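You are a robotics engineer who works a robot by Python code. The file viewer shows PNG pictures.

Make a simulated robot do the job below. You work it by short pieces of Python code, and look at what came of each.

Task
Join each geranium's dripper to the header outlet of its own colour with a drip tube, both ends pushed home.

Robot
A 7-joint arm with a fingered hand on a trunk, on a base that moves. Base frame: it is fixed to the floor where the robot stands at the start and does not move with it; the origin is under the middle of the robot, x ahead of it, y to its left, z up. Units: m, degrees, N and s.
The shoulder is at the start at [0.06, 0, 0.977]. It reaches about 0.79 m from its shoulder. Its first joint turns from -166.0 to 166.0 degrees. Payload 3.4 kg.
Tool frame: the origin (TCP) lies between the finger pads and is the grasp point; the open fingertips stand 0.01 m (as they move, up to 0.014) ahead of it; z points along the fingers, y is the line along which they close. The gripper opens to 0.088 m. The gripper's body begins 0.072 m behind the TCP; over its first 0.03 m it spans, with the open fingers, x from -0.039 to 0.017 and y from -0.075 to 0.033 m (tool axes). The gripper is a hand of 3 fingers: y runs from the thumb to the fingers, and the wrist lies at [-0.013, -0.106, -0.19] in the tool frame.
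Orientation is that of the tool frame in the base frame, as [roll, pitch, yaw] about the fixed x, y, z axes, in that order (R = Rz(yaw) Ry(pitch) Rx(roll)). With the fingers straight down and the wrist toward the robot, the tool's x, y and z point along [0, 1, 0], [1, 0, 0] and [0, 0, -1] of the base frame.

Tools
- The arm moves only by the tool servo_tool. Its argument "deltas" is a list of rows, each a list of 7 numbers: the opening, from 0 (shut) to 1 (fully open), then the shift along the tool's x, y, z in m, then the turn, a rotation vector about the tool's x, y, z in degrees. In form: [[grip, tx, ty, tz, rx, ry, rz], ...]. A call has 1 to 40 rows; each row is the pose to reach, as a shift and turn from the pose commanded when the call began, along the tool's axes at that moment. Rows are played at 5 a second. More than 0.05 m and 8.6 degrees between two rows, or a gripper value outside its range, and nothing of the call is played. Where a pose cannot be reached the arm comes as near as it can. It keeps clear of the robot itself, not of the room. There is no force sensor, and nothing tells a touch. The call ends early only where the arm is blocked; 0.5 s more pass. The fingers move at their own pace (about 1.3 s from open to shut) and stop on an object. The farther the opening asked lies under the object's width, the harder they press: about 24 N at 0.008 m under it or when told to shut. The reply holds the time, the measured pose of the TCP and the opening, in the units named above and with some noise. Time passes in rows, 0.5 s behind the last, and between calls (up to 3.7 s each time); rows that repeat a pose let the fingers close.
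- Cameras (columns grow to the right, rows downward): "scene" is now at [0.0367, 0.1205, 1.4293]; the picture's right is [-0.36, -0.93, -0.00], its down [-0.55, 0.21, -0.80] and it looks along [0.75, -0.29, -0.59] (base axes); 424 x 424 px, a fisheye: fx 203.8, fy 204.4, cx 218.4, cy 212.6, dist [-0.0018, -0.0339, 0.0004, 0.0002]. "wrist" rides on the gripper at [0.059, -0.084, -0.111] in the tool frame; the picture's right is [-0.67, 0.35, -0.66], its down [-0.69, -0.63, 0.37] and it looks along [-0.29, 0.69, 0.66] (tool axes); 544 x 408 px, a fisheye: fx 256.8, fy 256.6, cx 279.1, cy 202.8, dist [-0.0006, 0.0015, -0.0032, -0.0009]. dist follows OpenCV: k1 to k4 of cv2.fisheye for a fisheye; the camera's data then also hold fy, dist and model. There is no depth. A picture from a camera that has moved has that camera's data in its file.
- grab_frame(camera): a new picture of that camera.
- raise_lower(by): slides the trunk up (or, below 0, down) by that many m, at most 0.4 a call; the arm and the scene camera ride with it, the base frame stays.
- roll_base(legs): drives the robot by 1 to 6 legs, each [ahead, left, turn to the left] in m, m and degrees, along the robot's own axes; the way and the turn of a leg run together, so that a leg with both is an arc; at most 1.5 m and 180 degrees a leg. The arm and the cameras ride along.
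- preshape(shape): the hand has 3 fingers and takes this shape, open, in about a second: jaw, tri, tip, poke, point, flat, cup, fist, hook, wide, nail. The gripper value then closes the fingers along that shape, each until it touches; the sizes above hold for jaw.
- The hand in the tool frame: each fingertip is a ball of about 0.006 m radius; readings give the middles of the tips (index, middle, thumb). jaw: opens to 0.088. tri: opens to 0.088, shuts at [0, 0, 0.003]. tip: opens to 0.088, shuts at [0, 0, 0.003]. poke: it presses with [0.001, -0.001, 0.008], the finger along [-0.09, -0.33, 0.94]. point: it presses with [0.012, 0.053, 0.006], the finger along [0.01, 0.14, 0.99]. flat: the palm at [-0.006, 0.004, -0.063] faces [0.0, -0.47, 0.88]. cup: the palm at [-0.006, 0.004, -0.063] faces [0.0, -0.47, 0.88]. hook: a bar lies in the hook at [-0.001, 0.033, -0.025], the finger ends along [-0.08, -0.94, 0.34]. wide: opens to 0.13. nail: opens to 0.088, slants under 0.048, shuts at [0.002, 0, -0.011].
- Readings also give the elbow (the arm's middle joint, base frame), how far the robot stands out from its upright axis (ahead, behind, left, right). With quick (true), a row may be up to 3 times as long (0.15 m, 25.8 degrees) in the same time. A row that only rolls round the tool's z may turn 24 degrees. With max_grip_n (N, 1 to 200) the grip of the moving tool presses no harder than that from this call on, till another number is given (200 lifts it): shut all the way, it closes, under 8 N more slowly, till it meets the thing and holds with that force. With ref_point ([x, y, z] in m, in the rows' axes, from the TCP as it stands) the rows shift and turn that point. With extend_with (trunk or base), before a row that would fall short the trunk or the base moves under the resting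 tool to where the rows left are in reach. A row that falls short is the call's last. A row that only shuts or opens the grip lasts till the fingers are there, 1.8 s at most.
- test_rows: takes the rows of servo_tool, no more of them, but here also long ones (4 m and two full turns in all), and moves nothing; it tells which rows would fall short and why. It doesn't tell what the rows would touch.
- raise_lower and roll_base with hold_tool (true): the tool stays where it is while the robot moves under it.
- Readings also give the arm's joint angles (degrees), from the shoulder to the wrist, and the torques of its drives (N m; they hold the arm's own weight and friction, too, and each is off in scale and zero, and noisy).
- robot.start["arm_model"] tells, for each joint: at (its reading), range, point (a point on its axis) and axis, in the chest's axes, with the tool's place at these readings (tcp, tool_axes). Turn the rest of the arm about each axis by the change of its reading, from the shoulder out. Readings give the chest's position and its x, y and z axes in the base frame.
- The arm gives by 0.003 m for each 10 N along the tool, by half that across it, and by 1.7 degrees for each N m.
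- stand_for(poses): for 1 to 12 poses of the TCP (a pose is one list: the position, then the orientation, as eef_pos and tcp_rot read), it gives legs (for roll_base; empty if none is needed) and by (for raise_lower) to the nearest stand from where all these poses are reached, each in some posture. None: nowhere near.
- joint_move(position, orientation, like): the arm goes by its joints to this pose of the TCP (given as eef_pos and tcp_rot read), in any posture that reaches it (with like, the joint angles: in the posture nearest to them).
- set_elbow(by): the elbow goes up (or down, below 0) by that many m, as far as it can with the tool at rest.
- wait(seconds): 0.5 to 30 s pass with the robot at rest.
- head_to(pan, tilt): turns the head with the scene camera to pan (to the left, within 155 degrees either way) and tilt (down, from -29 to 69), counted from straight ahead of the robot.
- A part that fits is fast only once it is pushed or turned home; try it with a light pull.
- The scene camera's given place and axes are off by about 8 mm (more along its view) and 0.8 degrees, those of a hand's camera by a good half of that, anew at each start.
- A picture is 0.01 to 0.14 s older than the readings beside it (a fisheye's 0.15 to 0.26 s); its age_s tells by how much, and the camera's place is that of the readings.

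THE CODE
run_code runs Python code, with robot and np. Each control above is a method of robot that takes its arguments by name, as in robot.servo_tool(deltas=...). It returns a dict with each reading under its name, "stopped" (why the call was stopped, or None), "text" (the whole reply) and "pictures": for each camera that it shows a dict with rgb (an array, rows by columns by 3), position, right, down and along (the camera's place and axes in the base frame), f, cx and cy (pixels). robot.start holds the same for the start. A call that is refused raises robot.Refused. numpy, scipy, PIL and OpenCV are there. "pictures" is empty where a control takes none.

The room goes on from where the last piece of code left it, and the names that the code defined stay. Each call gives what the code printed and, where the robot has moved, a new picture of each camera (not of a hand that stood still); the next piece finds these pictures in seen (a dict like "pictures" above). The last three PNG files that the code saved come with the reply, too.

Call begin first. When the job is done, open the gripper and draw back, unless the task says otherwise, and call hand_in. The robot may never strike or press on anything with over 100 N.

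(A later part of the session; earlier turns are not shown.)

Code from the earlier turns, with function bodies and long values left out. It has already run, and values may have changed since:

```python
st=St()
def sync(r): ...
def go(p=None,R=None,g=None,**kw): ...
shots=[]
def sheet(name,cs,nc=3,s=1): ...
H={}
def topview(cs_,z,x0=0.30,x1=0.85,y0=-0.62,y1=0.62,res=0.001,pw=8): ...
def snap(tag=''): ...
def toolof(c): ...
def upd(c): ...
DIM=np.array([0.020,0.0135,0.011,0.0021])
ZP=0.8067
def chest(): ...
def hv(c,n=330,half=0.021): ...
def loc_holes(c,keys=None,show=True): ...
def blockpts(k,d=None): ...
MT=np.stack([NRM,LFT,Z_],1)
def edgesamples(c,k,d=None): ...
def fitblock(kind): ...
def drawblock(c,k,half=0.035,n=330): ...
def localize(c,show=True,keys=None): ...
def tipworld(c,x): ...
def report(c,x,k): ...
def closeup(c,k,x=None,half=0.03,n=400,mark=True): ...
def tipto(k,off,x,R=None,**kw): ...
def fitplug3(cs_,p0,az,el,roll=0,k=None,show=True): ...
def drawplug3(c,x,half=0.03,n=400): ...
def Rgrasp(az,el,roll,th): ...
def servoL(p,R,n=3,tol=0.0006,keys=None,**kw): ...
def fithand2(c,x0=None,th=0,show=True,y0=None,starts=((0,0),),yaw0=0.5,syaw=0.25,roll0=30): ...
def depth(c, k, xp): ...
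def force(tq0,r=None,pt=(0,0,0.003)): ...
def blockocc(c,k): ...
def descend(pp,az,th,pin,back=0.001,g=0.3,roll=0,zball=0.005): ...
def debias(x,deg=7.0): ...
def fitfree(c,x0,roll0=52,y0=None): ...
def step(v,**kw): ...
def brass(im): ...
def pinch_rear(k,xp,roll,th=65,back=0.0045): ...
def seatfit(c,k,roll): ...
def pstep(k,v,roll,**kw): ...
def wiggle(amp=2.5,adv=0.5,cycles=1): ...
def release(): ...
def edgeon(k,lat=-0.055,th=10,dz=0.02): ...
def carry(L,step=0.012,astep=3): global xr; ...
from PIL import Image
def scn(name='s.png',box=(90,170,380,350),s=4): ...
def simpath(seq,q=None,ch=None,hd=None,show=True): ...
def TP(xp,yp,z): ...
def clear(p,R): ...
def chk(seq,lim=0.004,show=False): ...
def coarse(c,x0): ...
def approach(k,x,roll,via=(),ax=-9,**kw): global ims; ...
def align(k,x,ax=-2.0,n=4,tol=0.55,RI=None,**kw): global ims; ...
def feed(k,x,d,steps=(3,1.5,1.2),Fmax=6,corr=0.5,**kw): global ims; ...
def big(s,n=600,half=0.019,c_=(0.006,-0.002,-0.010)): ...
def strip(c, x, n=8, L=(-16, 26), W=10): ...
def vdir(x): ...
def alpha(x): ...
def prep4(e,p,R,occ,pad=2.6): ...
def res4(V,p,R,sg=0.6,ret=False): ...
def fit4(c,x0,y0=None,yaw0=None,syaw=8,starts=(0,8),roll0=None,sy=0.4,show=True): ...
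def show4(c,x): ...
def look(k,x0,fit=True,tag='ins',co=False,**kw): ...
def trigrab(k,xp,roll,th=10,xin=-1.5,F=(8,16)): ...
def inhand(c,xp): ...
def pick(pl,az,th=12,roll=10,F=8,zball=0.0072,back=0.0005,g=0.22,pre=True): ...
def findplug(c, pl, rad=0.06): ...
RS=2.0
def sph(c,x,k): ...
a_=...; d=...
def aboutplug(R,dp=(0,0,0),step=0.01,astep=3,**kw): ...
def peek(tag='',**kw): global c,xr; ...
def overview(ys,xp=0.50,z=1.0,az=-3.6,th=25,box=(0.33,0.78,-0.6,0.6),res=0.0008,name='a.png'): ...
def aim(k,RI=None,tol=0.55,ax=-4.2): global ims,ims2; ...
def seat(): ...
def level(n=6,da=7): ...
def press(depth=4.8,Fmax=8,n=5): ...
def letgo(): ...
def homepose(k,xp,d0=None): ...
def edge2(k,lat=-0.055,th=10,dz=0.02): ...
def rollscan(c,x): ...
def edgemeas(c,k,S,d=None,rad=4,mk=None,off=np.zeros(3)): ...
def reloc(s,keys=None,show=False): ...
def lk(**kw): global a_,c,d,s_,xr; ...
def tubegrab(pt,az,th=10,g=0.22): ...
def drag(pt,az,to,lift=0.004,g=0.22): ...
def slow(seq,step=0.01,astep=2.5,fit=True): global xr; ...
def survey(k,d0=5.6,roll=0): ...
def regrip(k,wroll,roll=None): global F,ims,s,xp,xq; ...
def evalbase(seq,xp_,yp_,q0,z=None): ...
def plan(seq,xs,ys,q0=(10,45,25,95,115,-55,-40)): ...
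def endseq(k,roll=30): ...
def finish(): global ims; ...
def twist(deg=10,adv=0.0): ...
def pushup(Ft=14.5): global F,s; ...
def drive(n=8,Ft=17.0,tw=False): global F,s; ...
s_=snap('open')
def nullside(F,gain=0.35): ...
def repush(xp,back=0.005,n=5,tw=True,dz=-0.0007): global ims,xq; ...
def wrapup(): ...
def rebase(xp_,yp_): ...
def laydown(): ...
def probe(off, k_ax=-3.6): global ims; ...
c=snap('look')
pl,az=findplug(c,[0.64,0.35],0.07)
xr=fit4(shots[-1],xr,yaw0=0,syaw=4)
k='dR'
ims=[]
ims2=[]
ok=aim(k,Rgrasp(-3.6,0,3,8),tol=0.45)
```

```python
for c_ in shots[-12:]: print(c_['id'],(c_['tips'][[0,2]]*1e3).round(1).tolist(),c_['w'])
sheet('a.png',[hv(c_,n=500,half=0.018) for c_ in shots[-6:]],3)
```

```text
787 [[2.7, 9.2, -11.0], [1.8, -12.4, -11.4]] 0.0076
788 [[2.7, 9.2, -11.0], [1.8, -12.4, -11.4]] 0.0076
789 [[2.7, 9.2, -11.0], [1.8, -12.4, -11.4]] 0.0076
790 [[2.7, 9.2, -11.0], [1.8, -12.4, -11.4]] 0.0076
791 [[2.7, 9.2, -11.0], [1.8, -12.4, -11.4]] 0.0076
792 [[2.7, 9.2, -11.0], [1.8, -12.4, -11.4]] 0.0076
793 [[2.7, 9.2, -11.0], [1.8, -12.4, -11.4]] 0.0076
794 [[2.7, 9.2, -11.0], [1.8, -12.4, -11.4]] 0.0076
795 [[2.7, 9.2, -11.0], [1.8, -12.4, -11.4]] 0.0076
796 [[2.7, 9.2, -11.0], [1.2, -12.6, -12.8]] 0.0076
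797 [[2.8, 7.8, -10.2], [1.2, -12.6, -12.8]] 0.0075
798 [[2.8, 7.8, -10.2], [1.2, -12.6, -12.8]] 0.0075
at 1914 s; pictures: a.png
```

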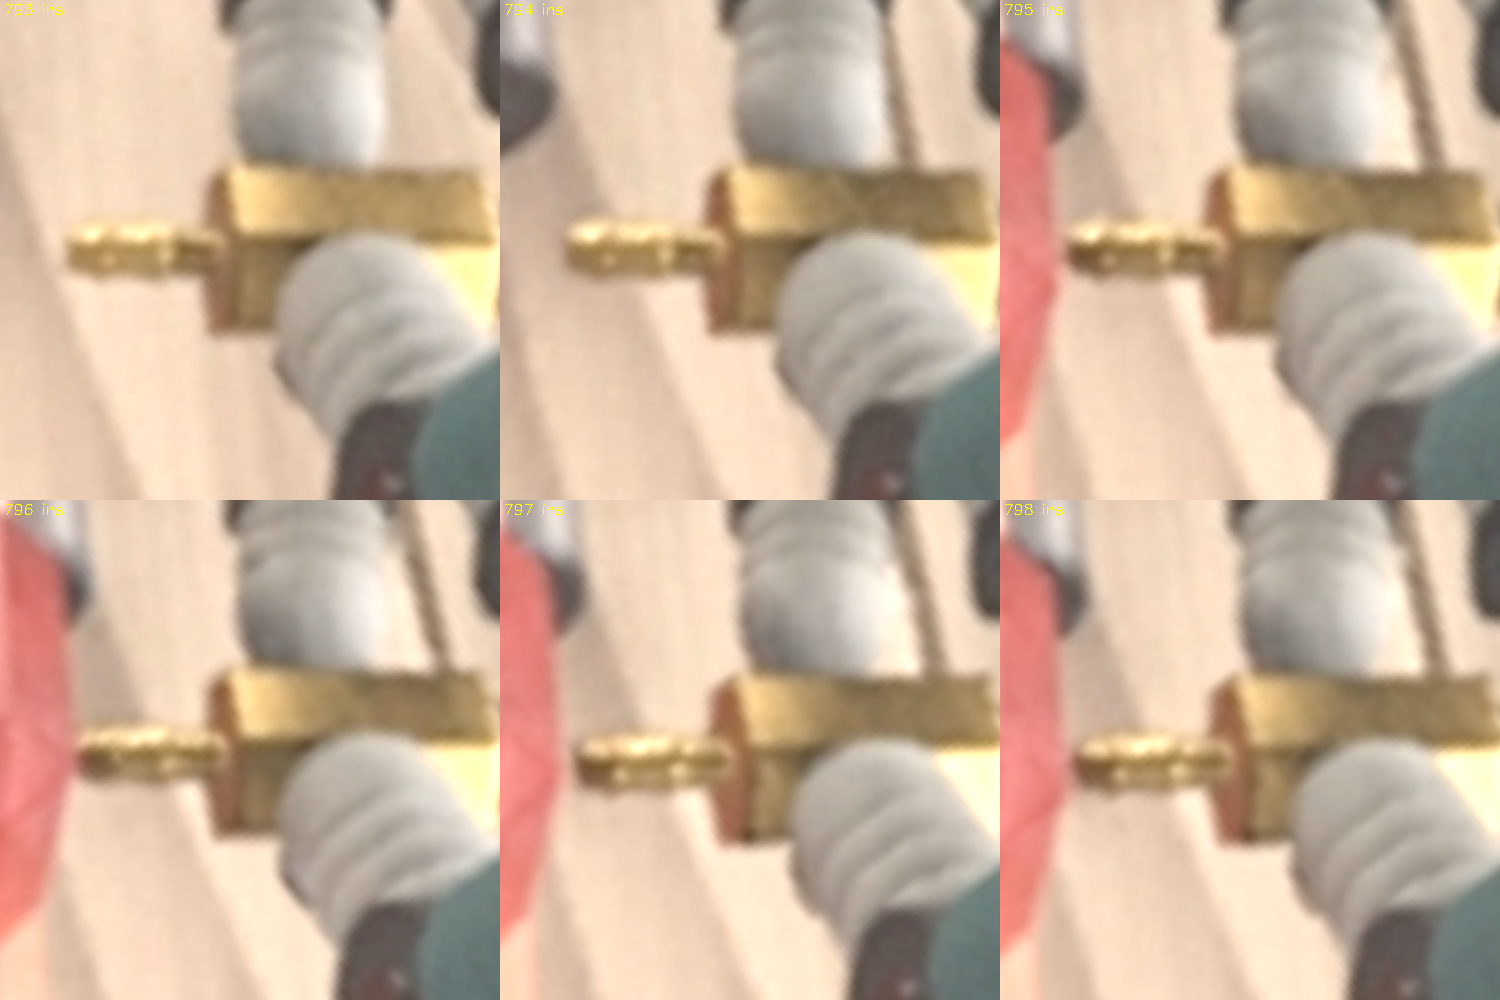

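```python
def tap(off=(0,-0.2)):
    st.tq0=st.last['joint torques']; off=np.array(off,float)
    step([-2.3-s_[0],*(-0.6*(s_[1:]-off))]); lk()
    for i in range(3):
        s0_,x0_=s_.copy(),xr.copy()
        if s_[0]>-1.2: return True
        if i and c['F'][0]>1.0: return False
        step([1.1,*(-0.4*np.clip(s_[1:]-off,-1,1))]); lk()
        if s_[0]>-1.2: return True
        if abs(xr[3]-x0_[3])>4 or xr[0]<x0_[0]-0.7: return False
    return False
ims=[];ims2=[]; ok=tap(); print(ok)
sheet('a.png',ims,5); sheet('b.png',ims2[-3:],3)
```

```text
799 ins c [-0.8 -2.2 -8.2] pitch,yaw,roll [10.2 -1.5 57.6] alpha 16.3 cost 69.2
 tip-hole (ax,left,up) [-1.5 -0.4 -0.4] plug az,el [ 1.6 -2.3]
   sphere [-3.5 -0.5 -0.3] w 0.0075 F [-0.2  0.1  0.6]
  800 ins c [-1.5 -1.7 -6.5] pitch,yaw,roll [ 9.2 -0.4 55.9] alpha 16.3 cost 57.5
 tip-hole (ax,left,up) [-0.1 -1.3 -1.9] plug az,el [ 0.4 -1.5]
   sphere [-2.1 -1.3 -1.9] w 0.0071 F [-0.1 -0.1  0.9]
  801 ins c [-1.5 -1.2 -6.8] pitch,yaw,roll [ 9.5 -0.  56.8] alpha 15.9 cost 68.8
 tip-hole (ax,left,up) [ 0.4 -1.1 -1.5] plug az,el [ 0.1 -1.7]
   sphere [-1.6 -1.1 -1.5] w 0.0071 F [ 0.3 -0.1  0.5]
  802 ins c [-1.8 -1.2 -6.9] pitch,yaw,roll [11.2  0.9 58.9] alpha 14.1 cost 74.8
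 tip-hole (ax,left,up) [ 0.9 -1.  -1.3] plug az,el [-0.8 -3.5]
   sphere [-1.1 -1.  -1.2] w 0.0071 F [1.7 0.3 0.9]
True
at 1918 s; pictures: scene, wrist, a.png, b.png
```

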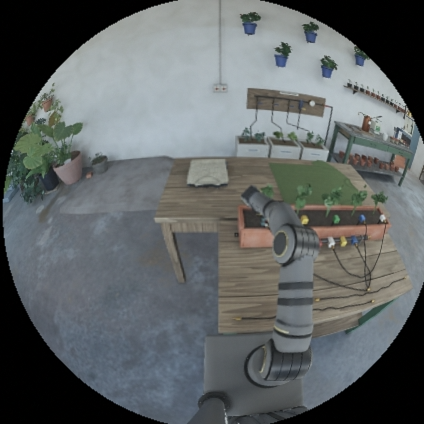

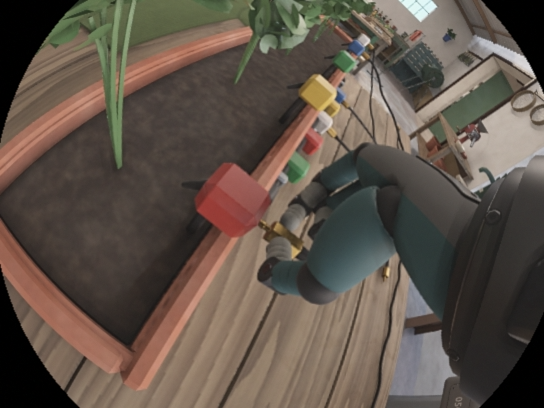

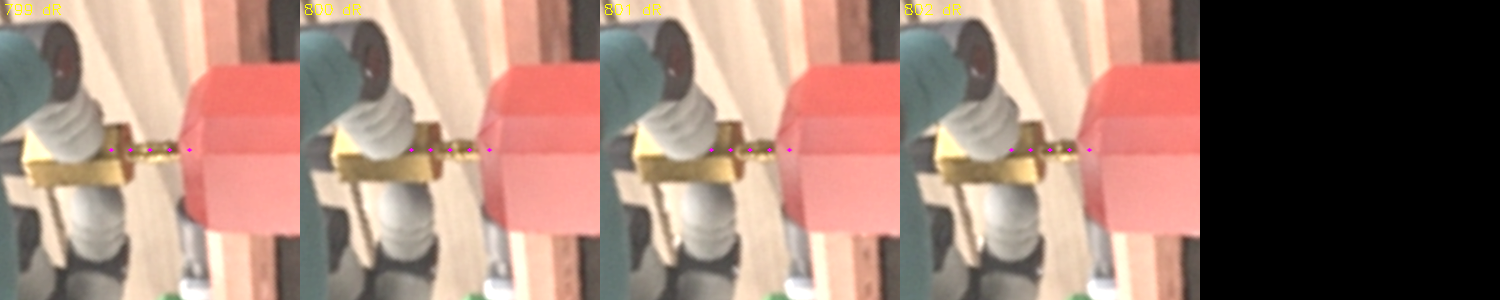

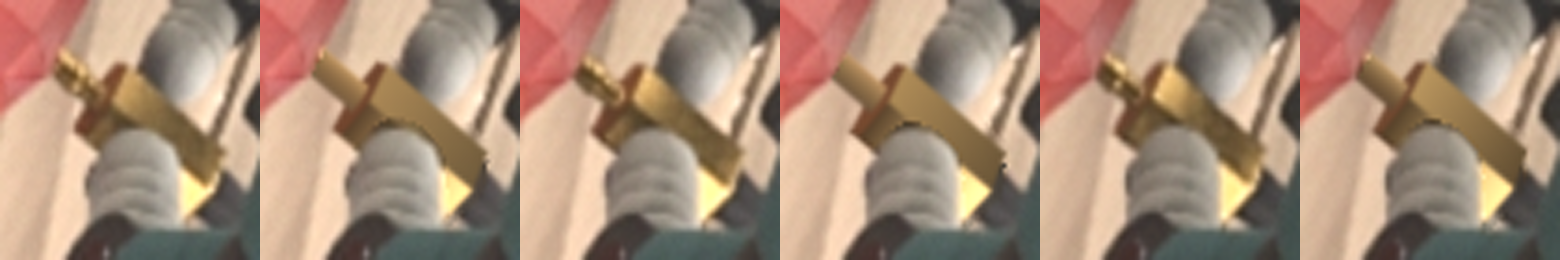

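```python
for c_ in shots[-5:]: print(c_['id'],(c_['tips'][[0,2]]*1e3).round(1).tolist(),c_['w'],((toolof(c_)[0]-H[k])@MT*1e3).round(1),((c_['cp']-H[k])@MT*1e3).round(1))
def grid(im,n=50):
    im=im.copy(); im[::n,::4]=(0,255,255); im[::4,::n]=(0,255,255); return im
sheet('a.png',[grid(hv(c_,n=600,half=0.018)) for c_ in shots[-4:]],2)
```

```text
798 [[2.8, 7.8, -10.2], [1.2, -12.6, -12.8]] 0.0075 [-21.5  -1.9  -8. ] [-21.5  -0.4  -7.7]
799 [[2.8, 7.8, -10.2], [1.2, -12.6, -12.8]] 0.0075 [-20.5  -2.8  -7.7] [-19.3  -0.6  -7.6]
800 [[2.8, 7.8, -10.2], [1.0, -11.5, -11.3]] 0.0071 [-18.8  -2.9  -7.7] [-18.2  -0.4  -7.5]
801 [[3.1, 9.3, -11.0], [1.0, -11.5, -11.3]] 0.0071 [-18.2  -2.1  -7.4] [-17.1  -0.   -7.1]
802 [[3.1, 9.3, -11.0], [1.0, -11.5, -11.3]] 0.0071 [-17.4  -1.6  -6.7] [-16.    0.4  -6.7]
at 1918 s; pictures: a.png
```

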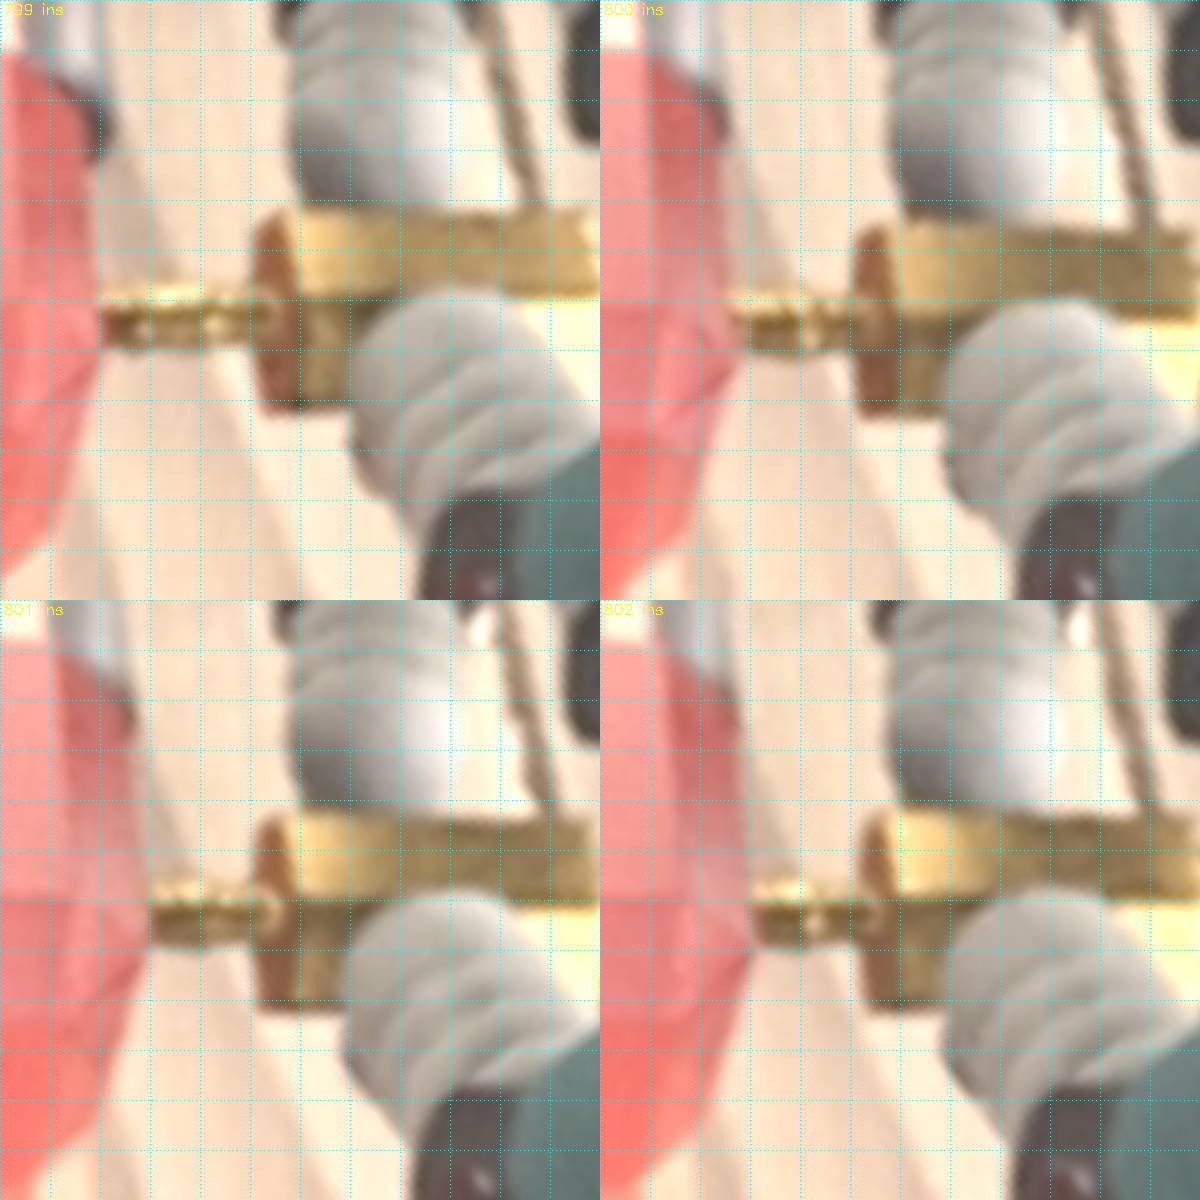

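```python
print(DIM)
def rayco(c,x):
    t,a=tipworld(c,x); t=t-a*RS/1e3; v=(t-c['position'])@MT; v/=np.linalg.norm(v); e=(t-H[k])@MT*1e3
    u=np.array([v[1],v[2]]); n_=np.linalg.norm(u); u/=n_; r=e[1:]@u; pp=e[1:]@np.array([-u[1],u[0]])
    return np.array([e[0]-v[0]/n_*r,r,pp])
def lk(**kw):
    global c,xr,d,s_,a_,q_
    kw.setdefault('syaw',6); kw['roll0']=st.roll0
    if getattr(st,'y0',None) is not None: kw['y0']=st.y0; kw['sy']=0.12
    c=snap('ins'); localize(c,False); upd(c); c['occ']=blockocc(c,k); ims.append(closeup(c,k,n=300))
    assert c['tips'][0,1]-c['tips'][2,1]>0.0135,'grip empty'
    x0=coarse(c,xr) if kw.pop('co',False) else xr
    xr=fit4(c,x0,yaw0=st.yaw0,starts=(0,),**kw); t,a=tipworld(c,xr); d=(t-H[k])@MT*1e3; c['F']=force(st.tq0)[0]
    s_,a_=sph(c,xr,k); q_=rayco(c,xr)
    print('   ball',s_.round(1),'app,ray,perp',q_.round(1),'az,el',np.degrees([np.arctan2(a_[1],a_[0]),np.arcsin(a_[2])]).round(0),'hand',((toolof(c)[0]-H[k])@MT*1e3).round(1),'w',c['w'],'F',c['F'].round(1)); ims2.append(show4(c,xr))
st.y0=-1.8
for c_ in shots[-5:]:
    x=fit4(c_,xr,y0=-1.8,sy=0.12,yaw0=0,syaw=6,roll0=60,starts=(0,)); print(sph(c_,x,k)[0].round(1),rayco(c_,x).round(1))
ims=[];ims2=[]
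step([-2.5,0,0]); lk()
```

```text
[0.02   0.0135 0.011  0.0021]
  798 ins c [-1.  -1.8 -7.8] pitch,yaw,roll [ 9.1 -2.2 58.1] alpha 17.6 cost 68.3
[-4.6  0.3 -0.7] [-4.5  0.4  0.6]
  799 ins c [-1.  -1.8 -7.8] pitch,yaw,roll [ 9.6 -2.  57.7] alpha 17.0 cost 68.7
[-3.7 -0.7 -0.6] [-3.5  0.9 -0.2]
  800 ins c [-1.4 -1.8 -6.6] pitch,yaw,roll [ 9.2 -0.3 55.9] alpha 16.3 cost 58.0
[-2.1 -1.2 -1.7] [-1.7  2.1  0. ]
  801 ins c [-1.2 -1.8 -7.4] pitch,yaw,roll [10.   0.3 56.5] alpha 15.3 cost 69.4
[-1.4 -0.7 -0.9] [-1.2  1.1 -0. ]
  802 ins c [-1.4 -1.8 -7.6] pitch,yaw,roll [11.6  1.4 59.1] alpha 13.5 cost 75.4
[-0.9 -0.6 -0.6] [-0.7  0.8 -0.1]
  803 ins c [-1.  -1.8 -7.6] pitch,yaw,roll [10.9  0.9 63.1] alpha 14.3 cost 73.6
   ball [-2.1 -0.9  0.1] app,ray,perp [-2.   0.5 -0.8] az,el [-1. -3.] hand [-19.   -2.1  -6.3] w 0.0066 F [-0.1  0.   0.2]
at 1919 s; pictures: scene, wrist
```

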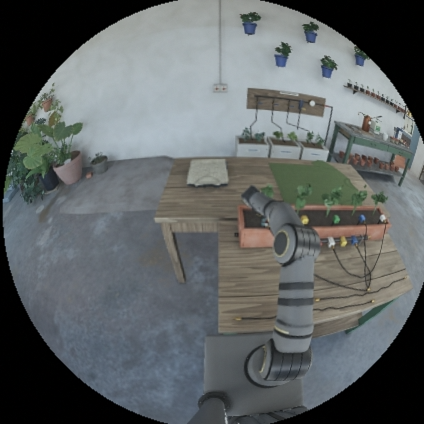

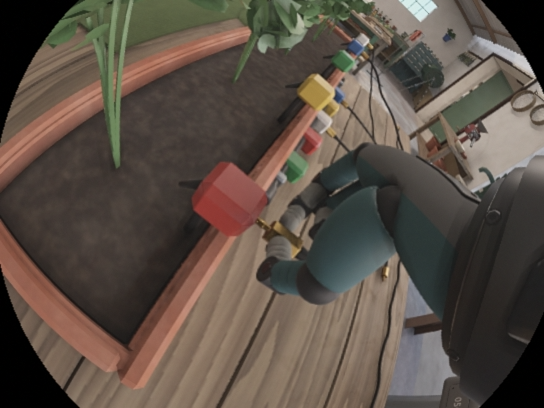

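```python
def aimto(off,ax=-3.4,tol=0.4,n=4):
    for i in range(n):
        e_=s_-[ax,*off]
        if max(abs(e_[1]),abs(e_[2]))<tol and e_[0]<0.6: return True
        step(-e_*np.where(np.abs(e_)>1.5,0.85,0.65)); lk()
    return np.abs(s_[1:]-off).max()<0.6
def tap(off=(0,-0.2)):
    st.tq0=st.last['joint torques']; off=np.array(off,float)
    step([-2.0-s_[0],*(-0.5*(s_[1:]-off))]); lk()
    for i in range(4):
        x0_=xr.copy()
        if q_[0]>0.0: return True
        if c['F'][0]>1.2: return False
        step([1.1,*(-0.4*np.clip(s_[1:]-off,-1,1))]); lk()
        if abs(xr[3]-x0_[3])>4 or xr[0]<x0_[0]-0.9: return q_[0]>0
    return q_[0]>0.0
off=np.array([0.7,0.7]); ok=aimto(off); print(ok)
if ok: ok=tap(off); print(ok)
sheet('a.png',ims,5); sheet('b.png',ims2[-3:],3)
```

```text
804 ins c [-1.  -1.8 -7.6] pitch,yaw,roll [10.9  0.5 62.4] alpha 14.4 cost 71.8
   ball [-3.   1.1  0.7] app,ray,perp [-3.2 -1.2  0.5] az,el [-0. -3.] hand [-19.9  -0.3  -5.8] w 0.0066 F [-0.2  0.1  0.4]
True
  805 ins c [-1.  -1.8 -7.6] pitch,yaw,roll [11.   0.7 63.7] alpha 14.3 cost 72.8
   ball [-2.3  0.9  0.8] app,ray,perp [-2.5 -1.2  0.3] az,el [-0. -3.] hand [-19.3  -0.4  -5.7] w 0.0066 F [-0.1  0.   0.2]
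  806 ins c [-1.  -1.8 -7.9] pitch,yaw,roll [12.3  3.3 60.4] alpha 11.6 cost 73.1
   ball [-1.3 -0.2 -0.3] app,ray,perp [-1.3  0.4 -0. ] az,el [-3. -5.] hand [-18.2  -0.6  -6.5] w 0.007 F [0.9 1.7 0.8]
  807 ins c [-1.6 -1.8 -8. ] pitch,yaw,roll [13.7  3.6 59.9] alpha 10.6 cost 65.3
   ball [-0.7 -0.2 -0.2] app,ray,perp [-0.7  0.3 -0.1] az,el [-3. -6.] hand [-17.   -0.5  -5.9] w 0.0072 F [1.3 1.  0.5]
False
at 1924 s; pictures: scene, wrist, a.png, b.png
```

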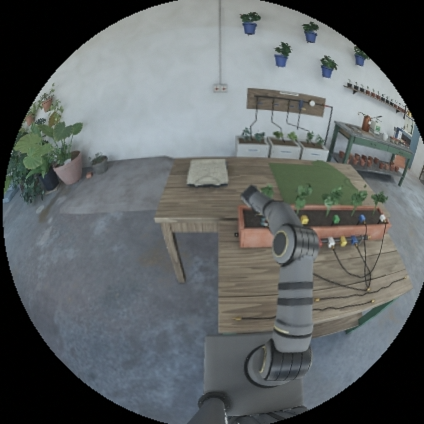

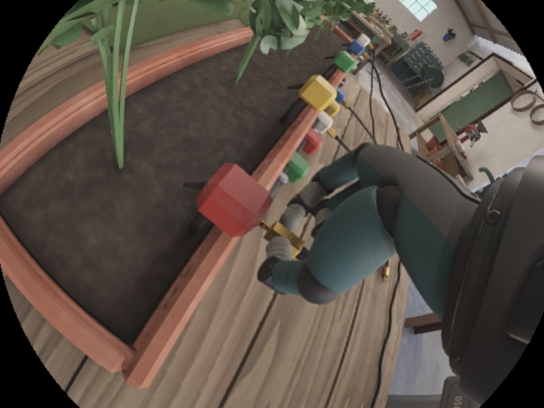

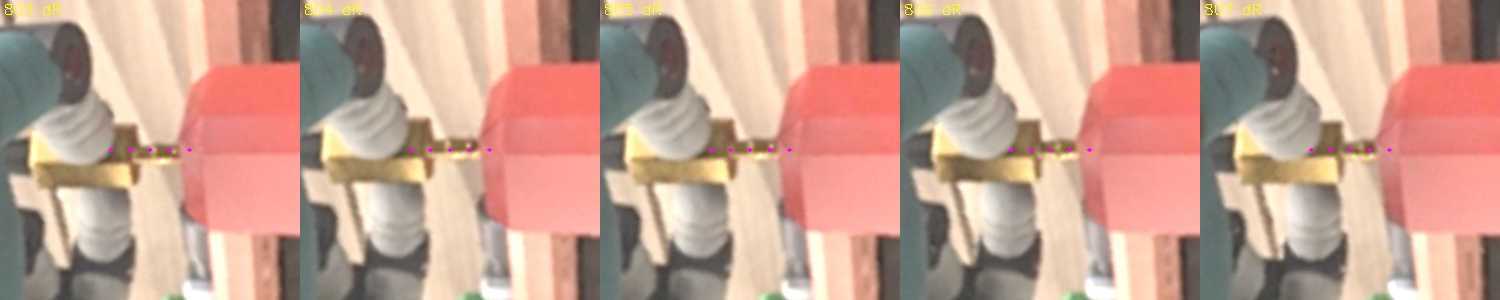

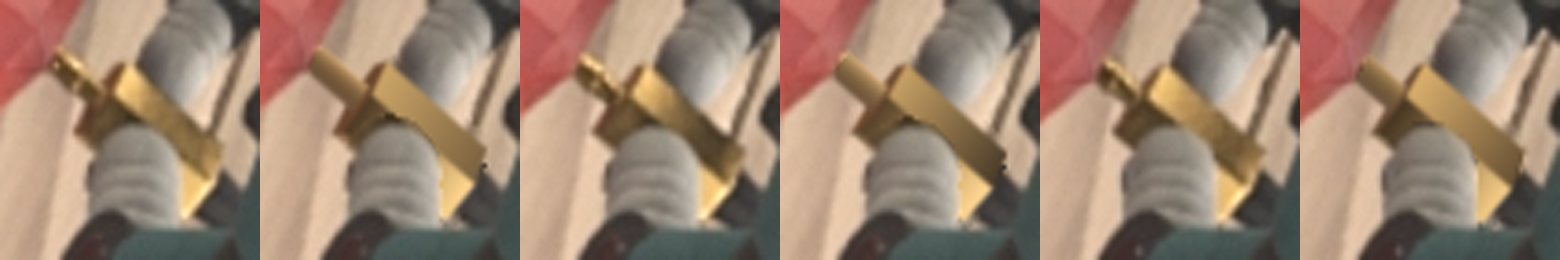

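```python
ims=[];ims2=[]; st.Fg=8
ok=press(depth=5.1,Fmax=5,n=3); print(ok)
sheet('a.png',ims,5); sheet('b.png',ims2[-3:],3)
```

```text
808 ins c [-2.4 -1.8 -7.7] pitch,yaw,roll [13.3  4.5 59.4] alpha 10.6 cost 64.5
   ball [-0.8 -0.2 -0.3] app,ray,perp [-0.8  0.3  0. ] az,el [-4. -6.] hand [-16.2  -0.2  -5.8] w 0.0071 F [2.1 1.3 0.1]
  809 ins c [-2.6 -1.8 -7.8] pitch,yaw,roll [12.   3.8 58.5] alpha 12.1 cost 64.4
   ball [-0.5 -0.6 -0.8] app,ray,perp [-0.3  1.  -0. ] az,el [-4. -4.] hand [-15.7  -0.9  -6.8] w 0.0072 F [ 3.   0.4 -0.6]
  810 ins c [-2.6 -1.8 -7.8] pitch,yaw,roll [12.5  2.  60.1] alpha 12.9 cost 67.0
   ball [ 0.6 -0.4 -0.2] app,ray,perp [ 0.7  0.4 -0.2] az,el [-2. -5.] hand [-14.7  -1.3  -6.1] w 0.0063 F [5.6 0.  0.2]
False
at 1928 s; pictures: scene, wrist, a.png, b.png
```

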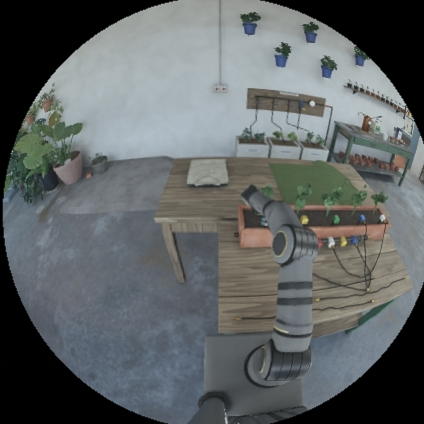

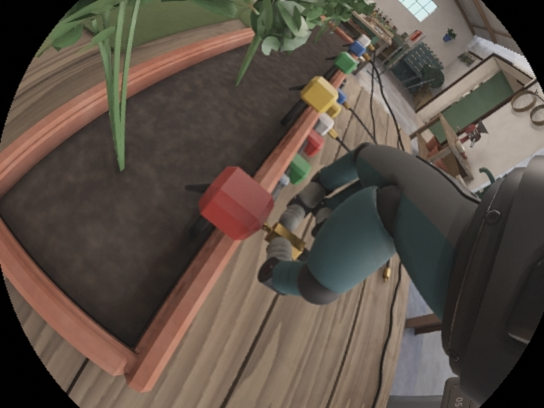

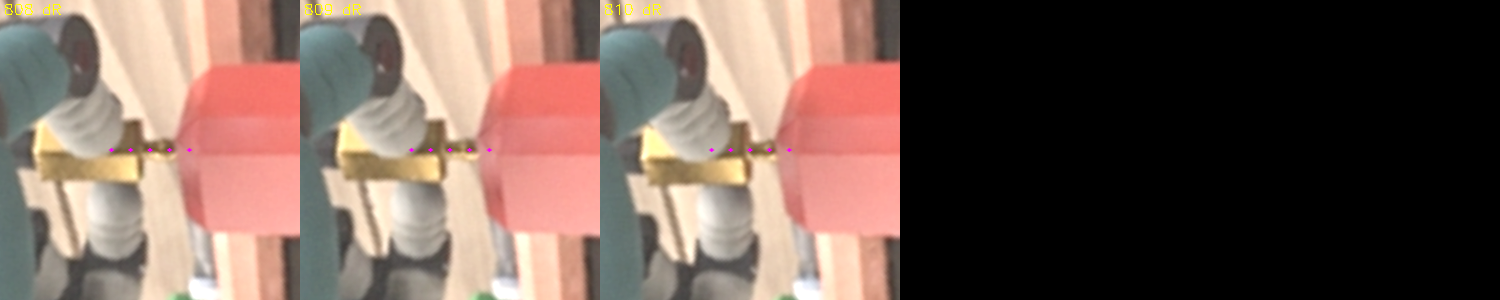

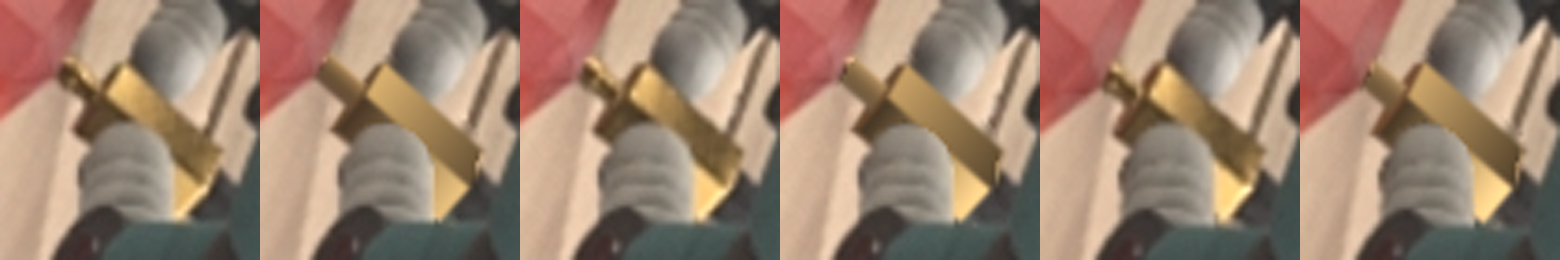

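```python
ims=[];ims2=[]
ok=press(depth=5.0,Fmax=9,n=5); print(ok,d)
sheet('a.png',ims,5); sheet('b.png',ims2[-3:],3)
```

```text
811 ins c [-2.8 -1.8 -8. ] pitch,yaw,roll [11.6  1.5 59.3] alpha 14.0 cost 65.1
   ball [ 1.7 -0.7 -0.5] app,ray,perp [ 1.9  0.8 -0.3] az,el [-1. -4.] hand [-13.4  -1.7  -6.9] w 0.0062 F [ 5.9 -0.1 -0.4]
  812 ins c [-2.8 -1.8 -8.1] pitch,yaw,roll [11.   1.2 58.6] alpha 14.7 cost 61.6
   ball [ 1.9 -0.8 -0.5] app,ray,perp [ 2.1  0.9 -0.4] az,el [-1. -3.] hand [-13.1  -1.9  -7.2] w 0.0062 F [ 6.1 -0.2 -0.8]
  813 ins c [-3.1 -1.8 -8.5] pitch,yaw,roll [10.1  0.4 56.1] alpha 16.0 cost 54.0
   ball [ 2.6 -0.8 -0.6] app,ray,perp [ 2.8  1.  -0.3] az,el [-0. -2.] hand [-12.1  -2.2  -8. ] w 0.0062 F [ 7.6  1.  -0.8]
  814 ins c [-3.6 -1.8 -8.7] pitch,yaw,roll [11.   1.3 55.6] alpha 15.0 cost 51.0
   ball [ 2.8 -0.5 -0.2] app,ray,perp [ 2.9  0.4 -0.3] az,el [-1. -3.] hand [-11.4  -1.6  -7.3] w 0.0062 F [ 7.6  0.7 -0.3]
  815 ins c [-4.7 -1.8 -8.7] pitch,yaw,roll [ 9.4 -0.5 55.7] alpha 17.8 cost 42.4
   ball [ 3.1 -0.1 -0.2] app,ray,perp [3.2 0.2 0. ] az,el [ 1. -2.] hand [-10.   -1.7  -7.7] w 0.0062 F [ 8.9  0.1 -0.2]
True [ 5.1178 -0.0804 -0.2357]
at 1933 s; pictures: scene, wrist, a.png, b.png
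```

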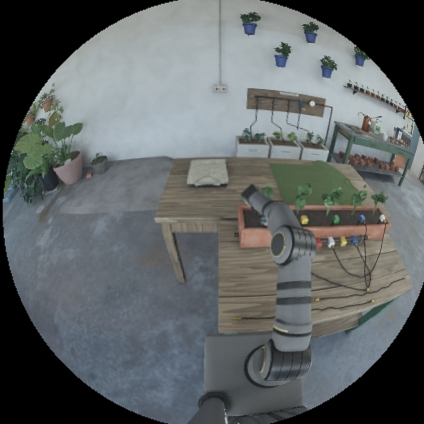

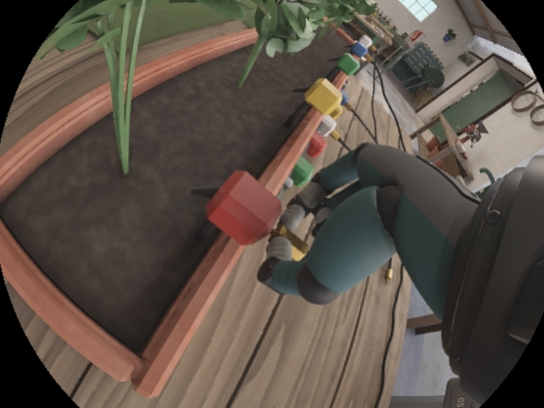

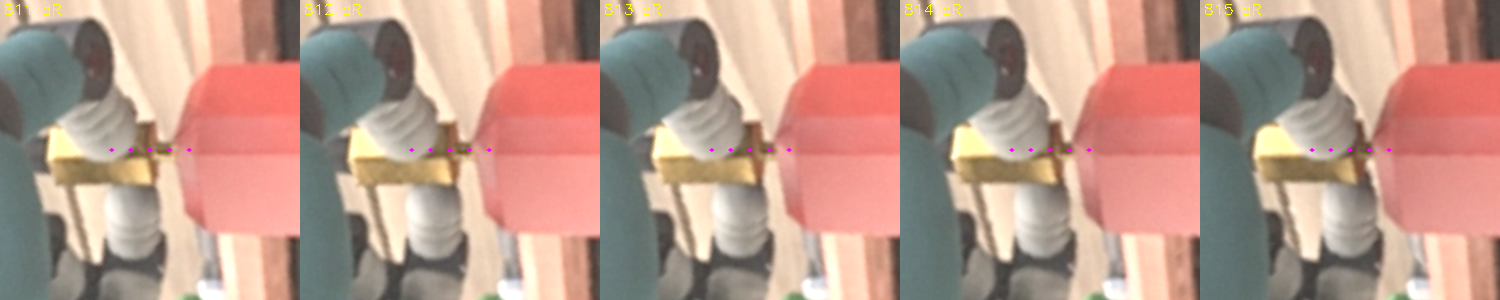

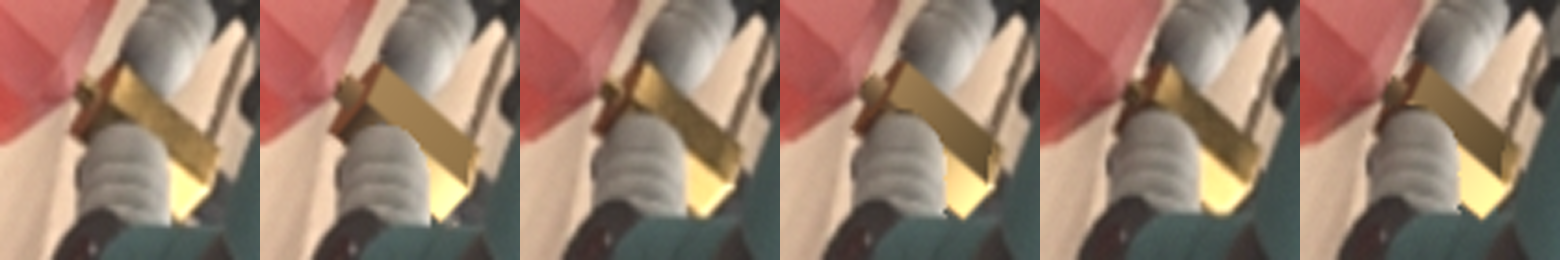

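```python
ims=[]; st.y0=None
letgo(); regrip(k,1.0); sheet('a.png',ims,5)
```

```text
plug [773.7 333.2 969.8  -2.5   5.1   5.8]
  tip-hole [5.8 0.4 1.4] rel az 1.1
centre [-15.1   0.   -0.5]
clearance 37.9 thumb/dR
  servo err [1.  0.  1.6] [ 0.11  0.18 -0.1 ]
  servo err [-1.2  0.4 -0.4] [0.04 0.12 0.25]
  servo err [-0.4 -0.3 -0.5] [-0.08 -0.34 -0.18]
grip w 0.0127 tool [[0.8, 9.9, 2.5], [-6.6, -2.2, -49.3], [-0.2, -10.1, 2.5]] wz [164.8, 183.7, 174.3]
grip w 0.0095 tool [[1.5, 9.1, 2.1], [-6.6, -2.2, -49.3], [-0.3, -9.2, 2.8]] wz [165.8, 183.6, 173.5]
F [ 1.6  0.2 -0.6]
824 [2, 0, 0] depth,yaw [ 7.2 -1.1] moved [ 0.3  0.1 -0. ] F [ 5.1  0.4 -1.1] [[1.5, 9.1, 2.1], [-0.3, -9.2, 2.8]]
825 [2, 0, 0] depth,yaw [ 7.4 -0.6] moved [ 1.4 -0.   0.1] F [ 8.9  0.6 -0.8] [[1.5, 9.1, 2.1], [-0.3, -9.2, 2.8]]
826 [2, 0, 0] depth,yaw [ 6.8 -0.4] moved [ 1.8 -0.2 -0.4] F [11.5  0.3 -2.1] [[1.5, 9.1, 2.1], [0.3, -9.0, 0.9]]
827 [2, 0, 0] depth,yaw [ 6.5 -0.1] moved [ 1.8 -0.4  0.3] F [13.3  0.4 -1.5] [[1.5, 9.1, 2.1], [-0.3, -8.9, 0.8]]
828 [2, 0, 0] depth,yaw [7.7 0.6] moved [ 2.6 -0.4  0.4] F [18.3  0.  -1.9] [[1.5, 9.1, 2.1], [-0.3, -8.9, 0.8]]
at 1957 s; pictures: scene, wrist, a.png
```

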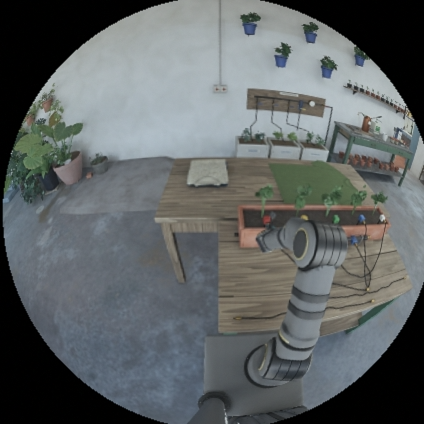

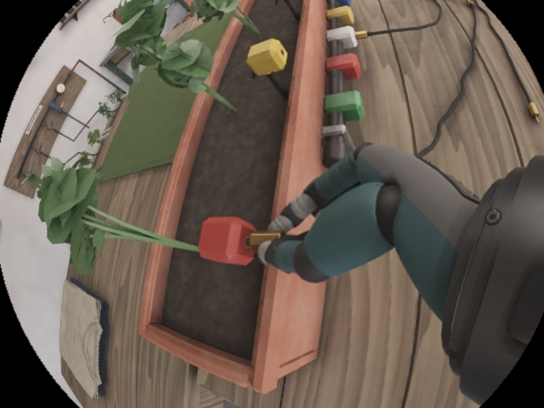

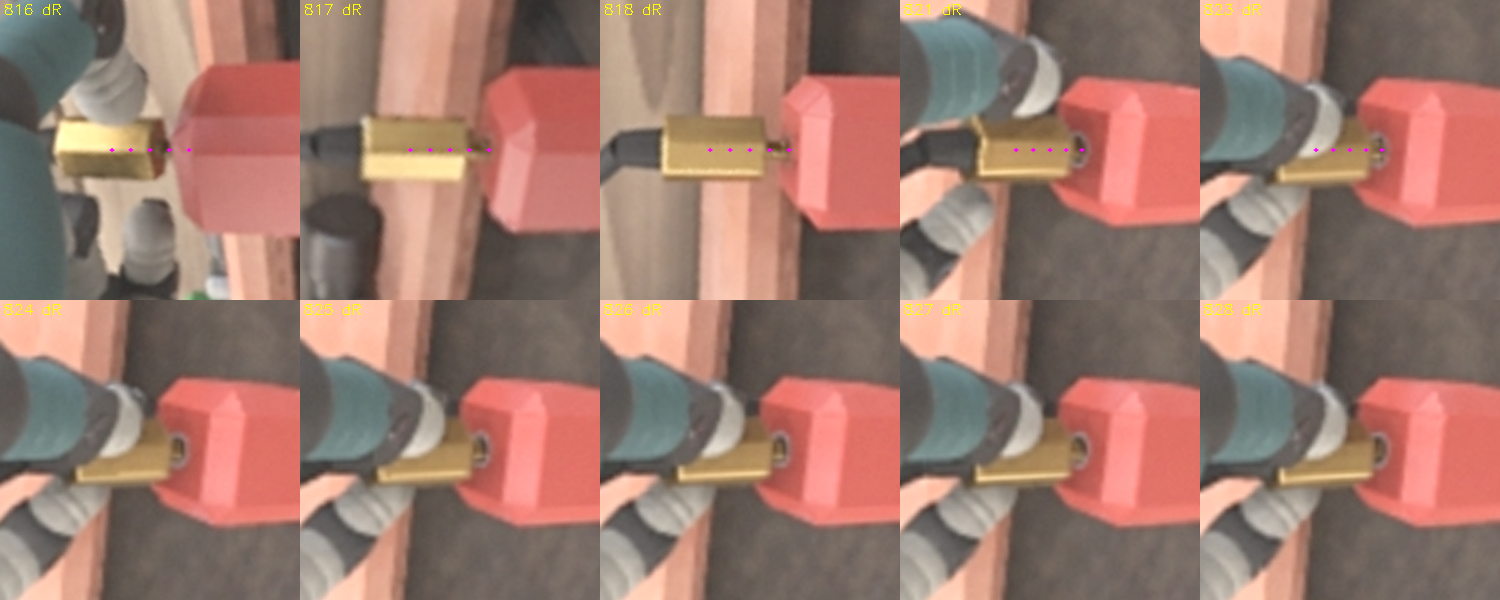

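```python
ims=[]; st.s0=5.3; ok=drive(8,tw=True); print(ok); sheet('a.png',ims,5)
```

```text
829 [0, 0, 0] depth,yaw [9.8 0.3] moved [ 3.5 -0.2  0.7] F [15.1 -0.4 -1. ] [[1.5, 9.1, 2.1], [-0.4, -8.9, 1.6]]
830 [0, 0, 0] depth,yaw [12.  -0.4] moved [ 7.1 -0.2  1. ] F [ 9.9  1.9 -1.5] [[1.5, 9.1, 2.1], [-2.2, -9.0, 1.2]]
831 [0, 0, 0] depth,yaw [12.8  0.1] moved [ 7.2 -0.2  0.7] F [12.5 -0.1 -1. ] [[1.5, 9.1, 2.1], [-1.0, -9.0, 1.5]]
832 [0, 0, 0] depth,yaw [12.9 -0.4] moved [ 8.9 -0.7  1.3] F [13.7  1.8 -2.6] [[1.0, 8.1, 2.6], [-2.5, -9.2, 2.6]]
833 [0, 0, 0] depth,yaw [14.  -1.3] moved [ 8.9 -0.1  1.2] F [14.9  1.1 -0.4] [[1.0, 8.1, 2.6], [-1.7, -9.5, 1.6]]
834 [0, 0, 0] depth,yaw [12.1  0.2] moved [10.5 -1.1  2.1] F [12.5  2.5 -2.2] [[1.0, 7.0, 2.4], [-6.0, -10.2, 0.3]]
835 [0, 0, 0] depth,yaw [13.1 -1. ] moved [10.9 -0.9  2. ] F [17.7  2.6 -2.6] [[1.0, 7.0, 2.4], [-4.7, -10.2, 1.9]]
836 [0, 0, 0] depth,yaw [11.9  1.4] moved [12.6 -1.3  2.7] F [12.4  4.1 -1.6] [[2.1, 6.3, 1.6], [-8.1, -8.3, 0.2]]
False
at 1986 s; pictures: scene, wrist, a.png
```

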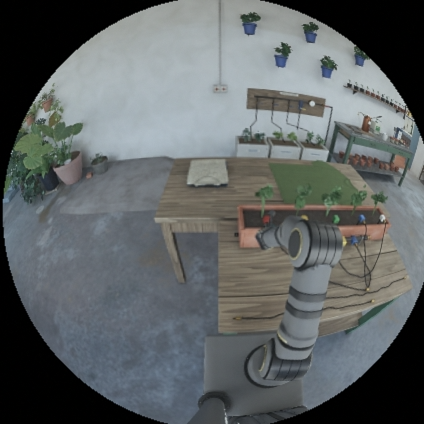

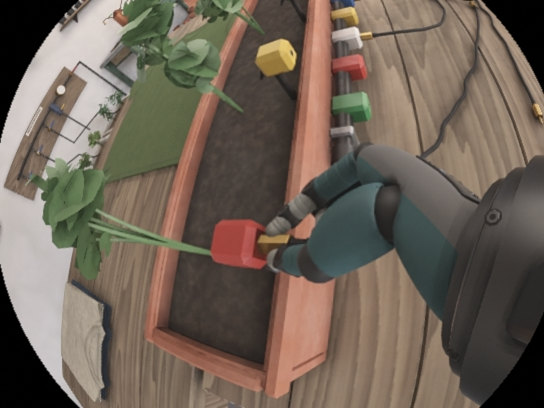

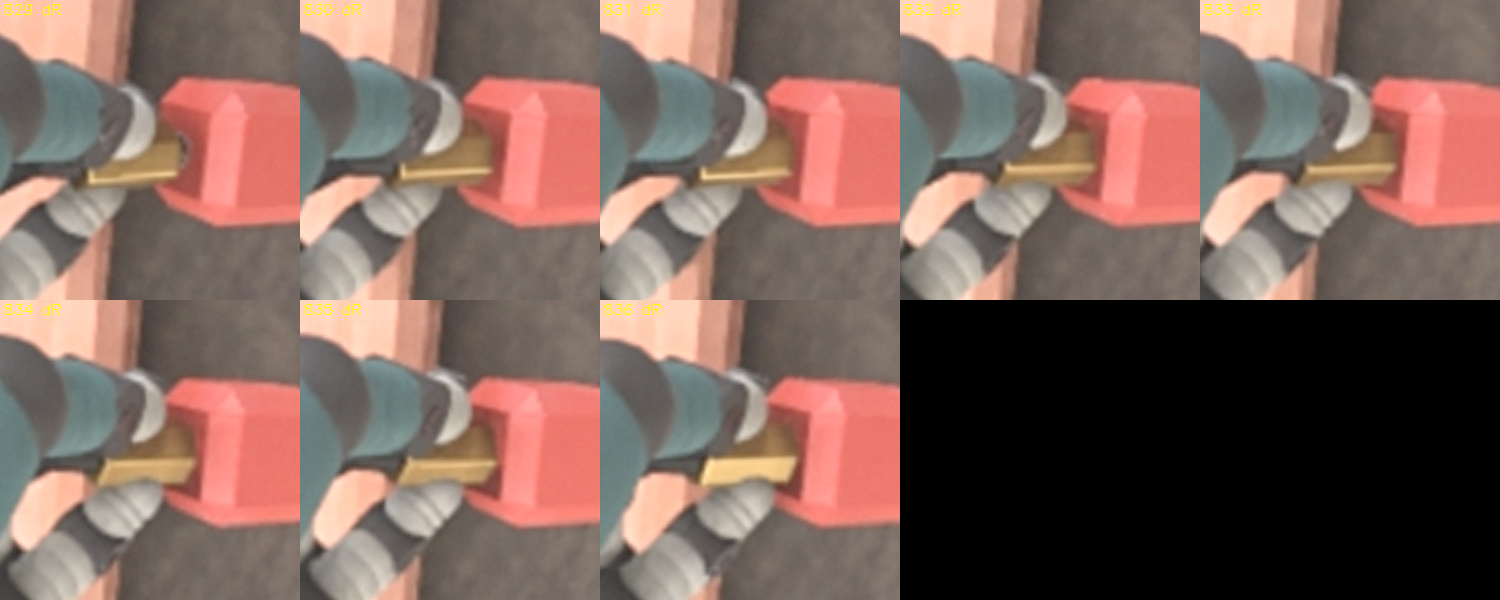

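```python
wrapup(); scn(box=(190,180,420,350))
```

```text
cam ax mm 1.2 dist 0.142
at 1993 s; pictures: scene, wrist, b.png, s.png
```

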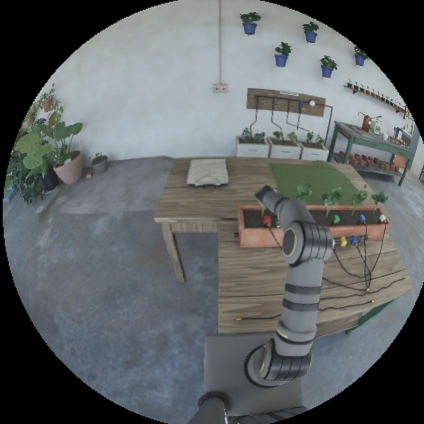

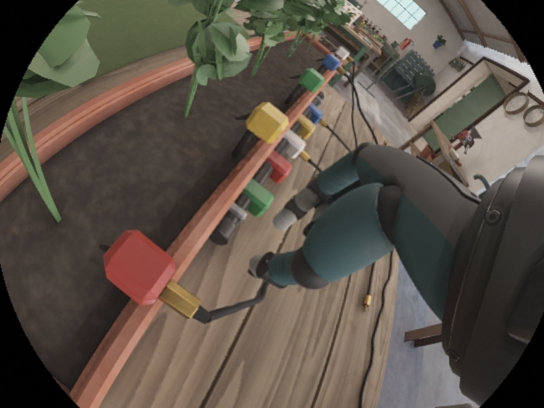

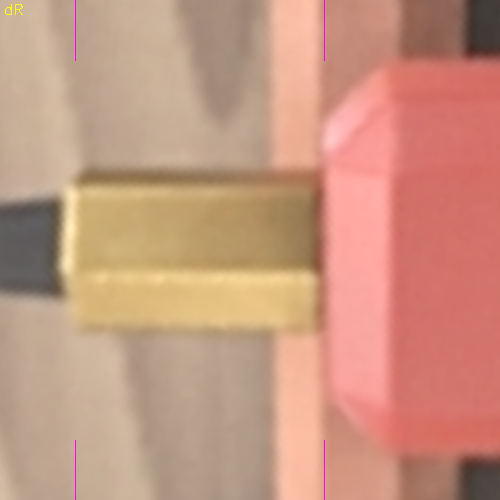

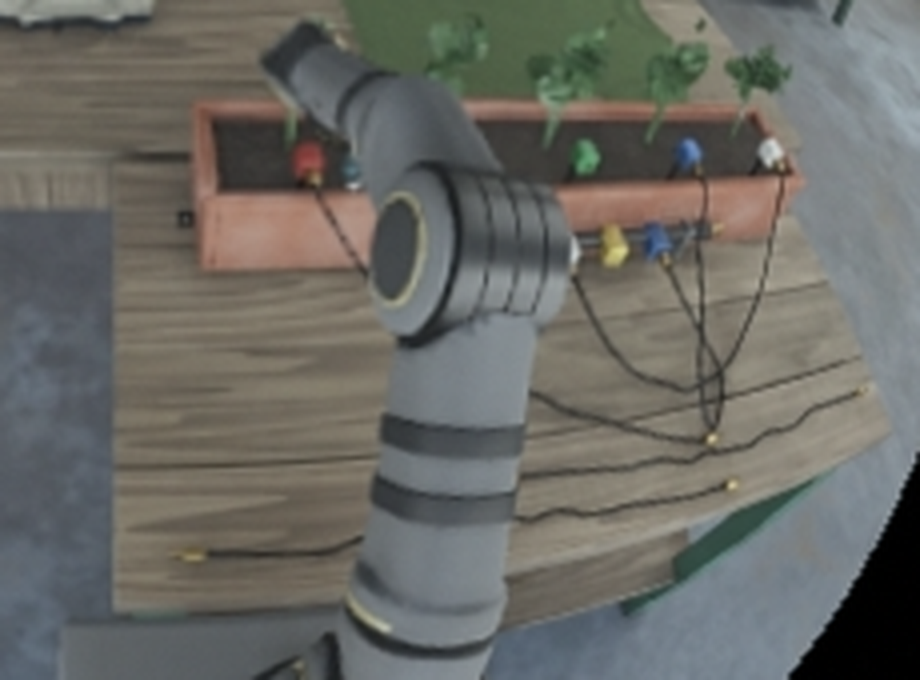

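```python
seq=[(TP(0.66,0.33,1.02),Rgrasp(-3.6,0,0,15)),(TP(0.58,0.40,1.0),Rgrasp(-3.6,0,0,15))]; chk(seq,0.0,True)
for p,R in seq: go(p,R,quiet=True)
r=rebase(0.10,0.05); print(r['text'][:300]); sync(r); print((chest()[0]@MT).round(3))
go(TP(0.52,-0.10,0.95),Rgrasp(-30,0,0,15),quiet=True); cA=snap('look')
go(TP(0.46,-0.10,0.95),Rgrasp(-60,0,0,20),quiet=True); cB=snap('look')
Image.fromarray(np.vstack([topview([c_],ZP-0.003,0.33,0.65,-0.35,0.15,0.0006) for c_ in (cA,cB)])).save('a.png')
```

```text
clearance 32.8 cam/fdR
base [0.1013, 0.0297, -3.7] table frame 0.09923522915976331 0.03600207346263911 None chest [0.0971, 0.0329, 1.1184]
t: 1998.1
eef_pos: [0.5416, -0.0443, 1.0015]
tcp_rot: [-180.0, -14.8, -3.4]
width: 0.0224
shape: tip
fingertips: [[-0.0003, 0.0179, 0.0043], [-0.008, -0.0026, -0.04], [0.0004, -0.0179, 0.0031]]
joint angles: [9.5, 11.2, 20.4, 122.5, 124.7, -55.6, -38.5]
joint torques: [-0.28, -6.44, 0.24, -3.88, -0.
[0.095 0.039 1.118]
at 2002 s; pictures: scene, wrist, a.png
```

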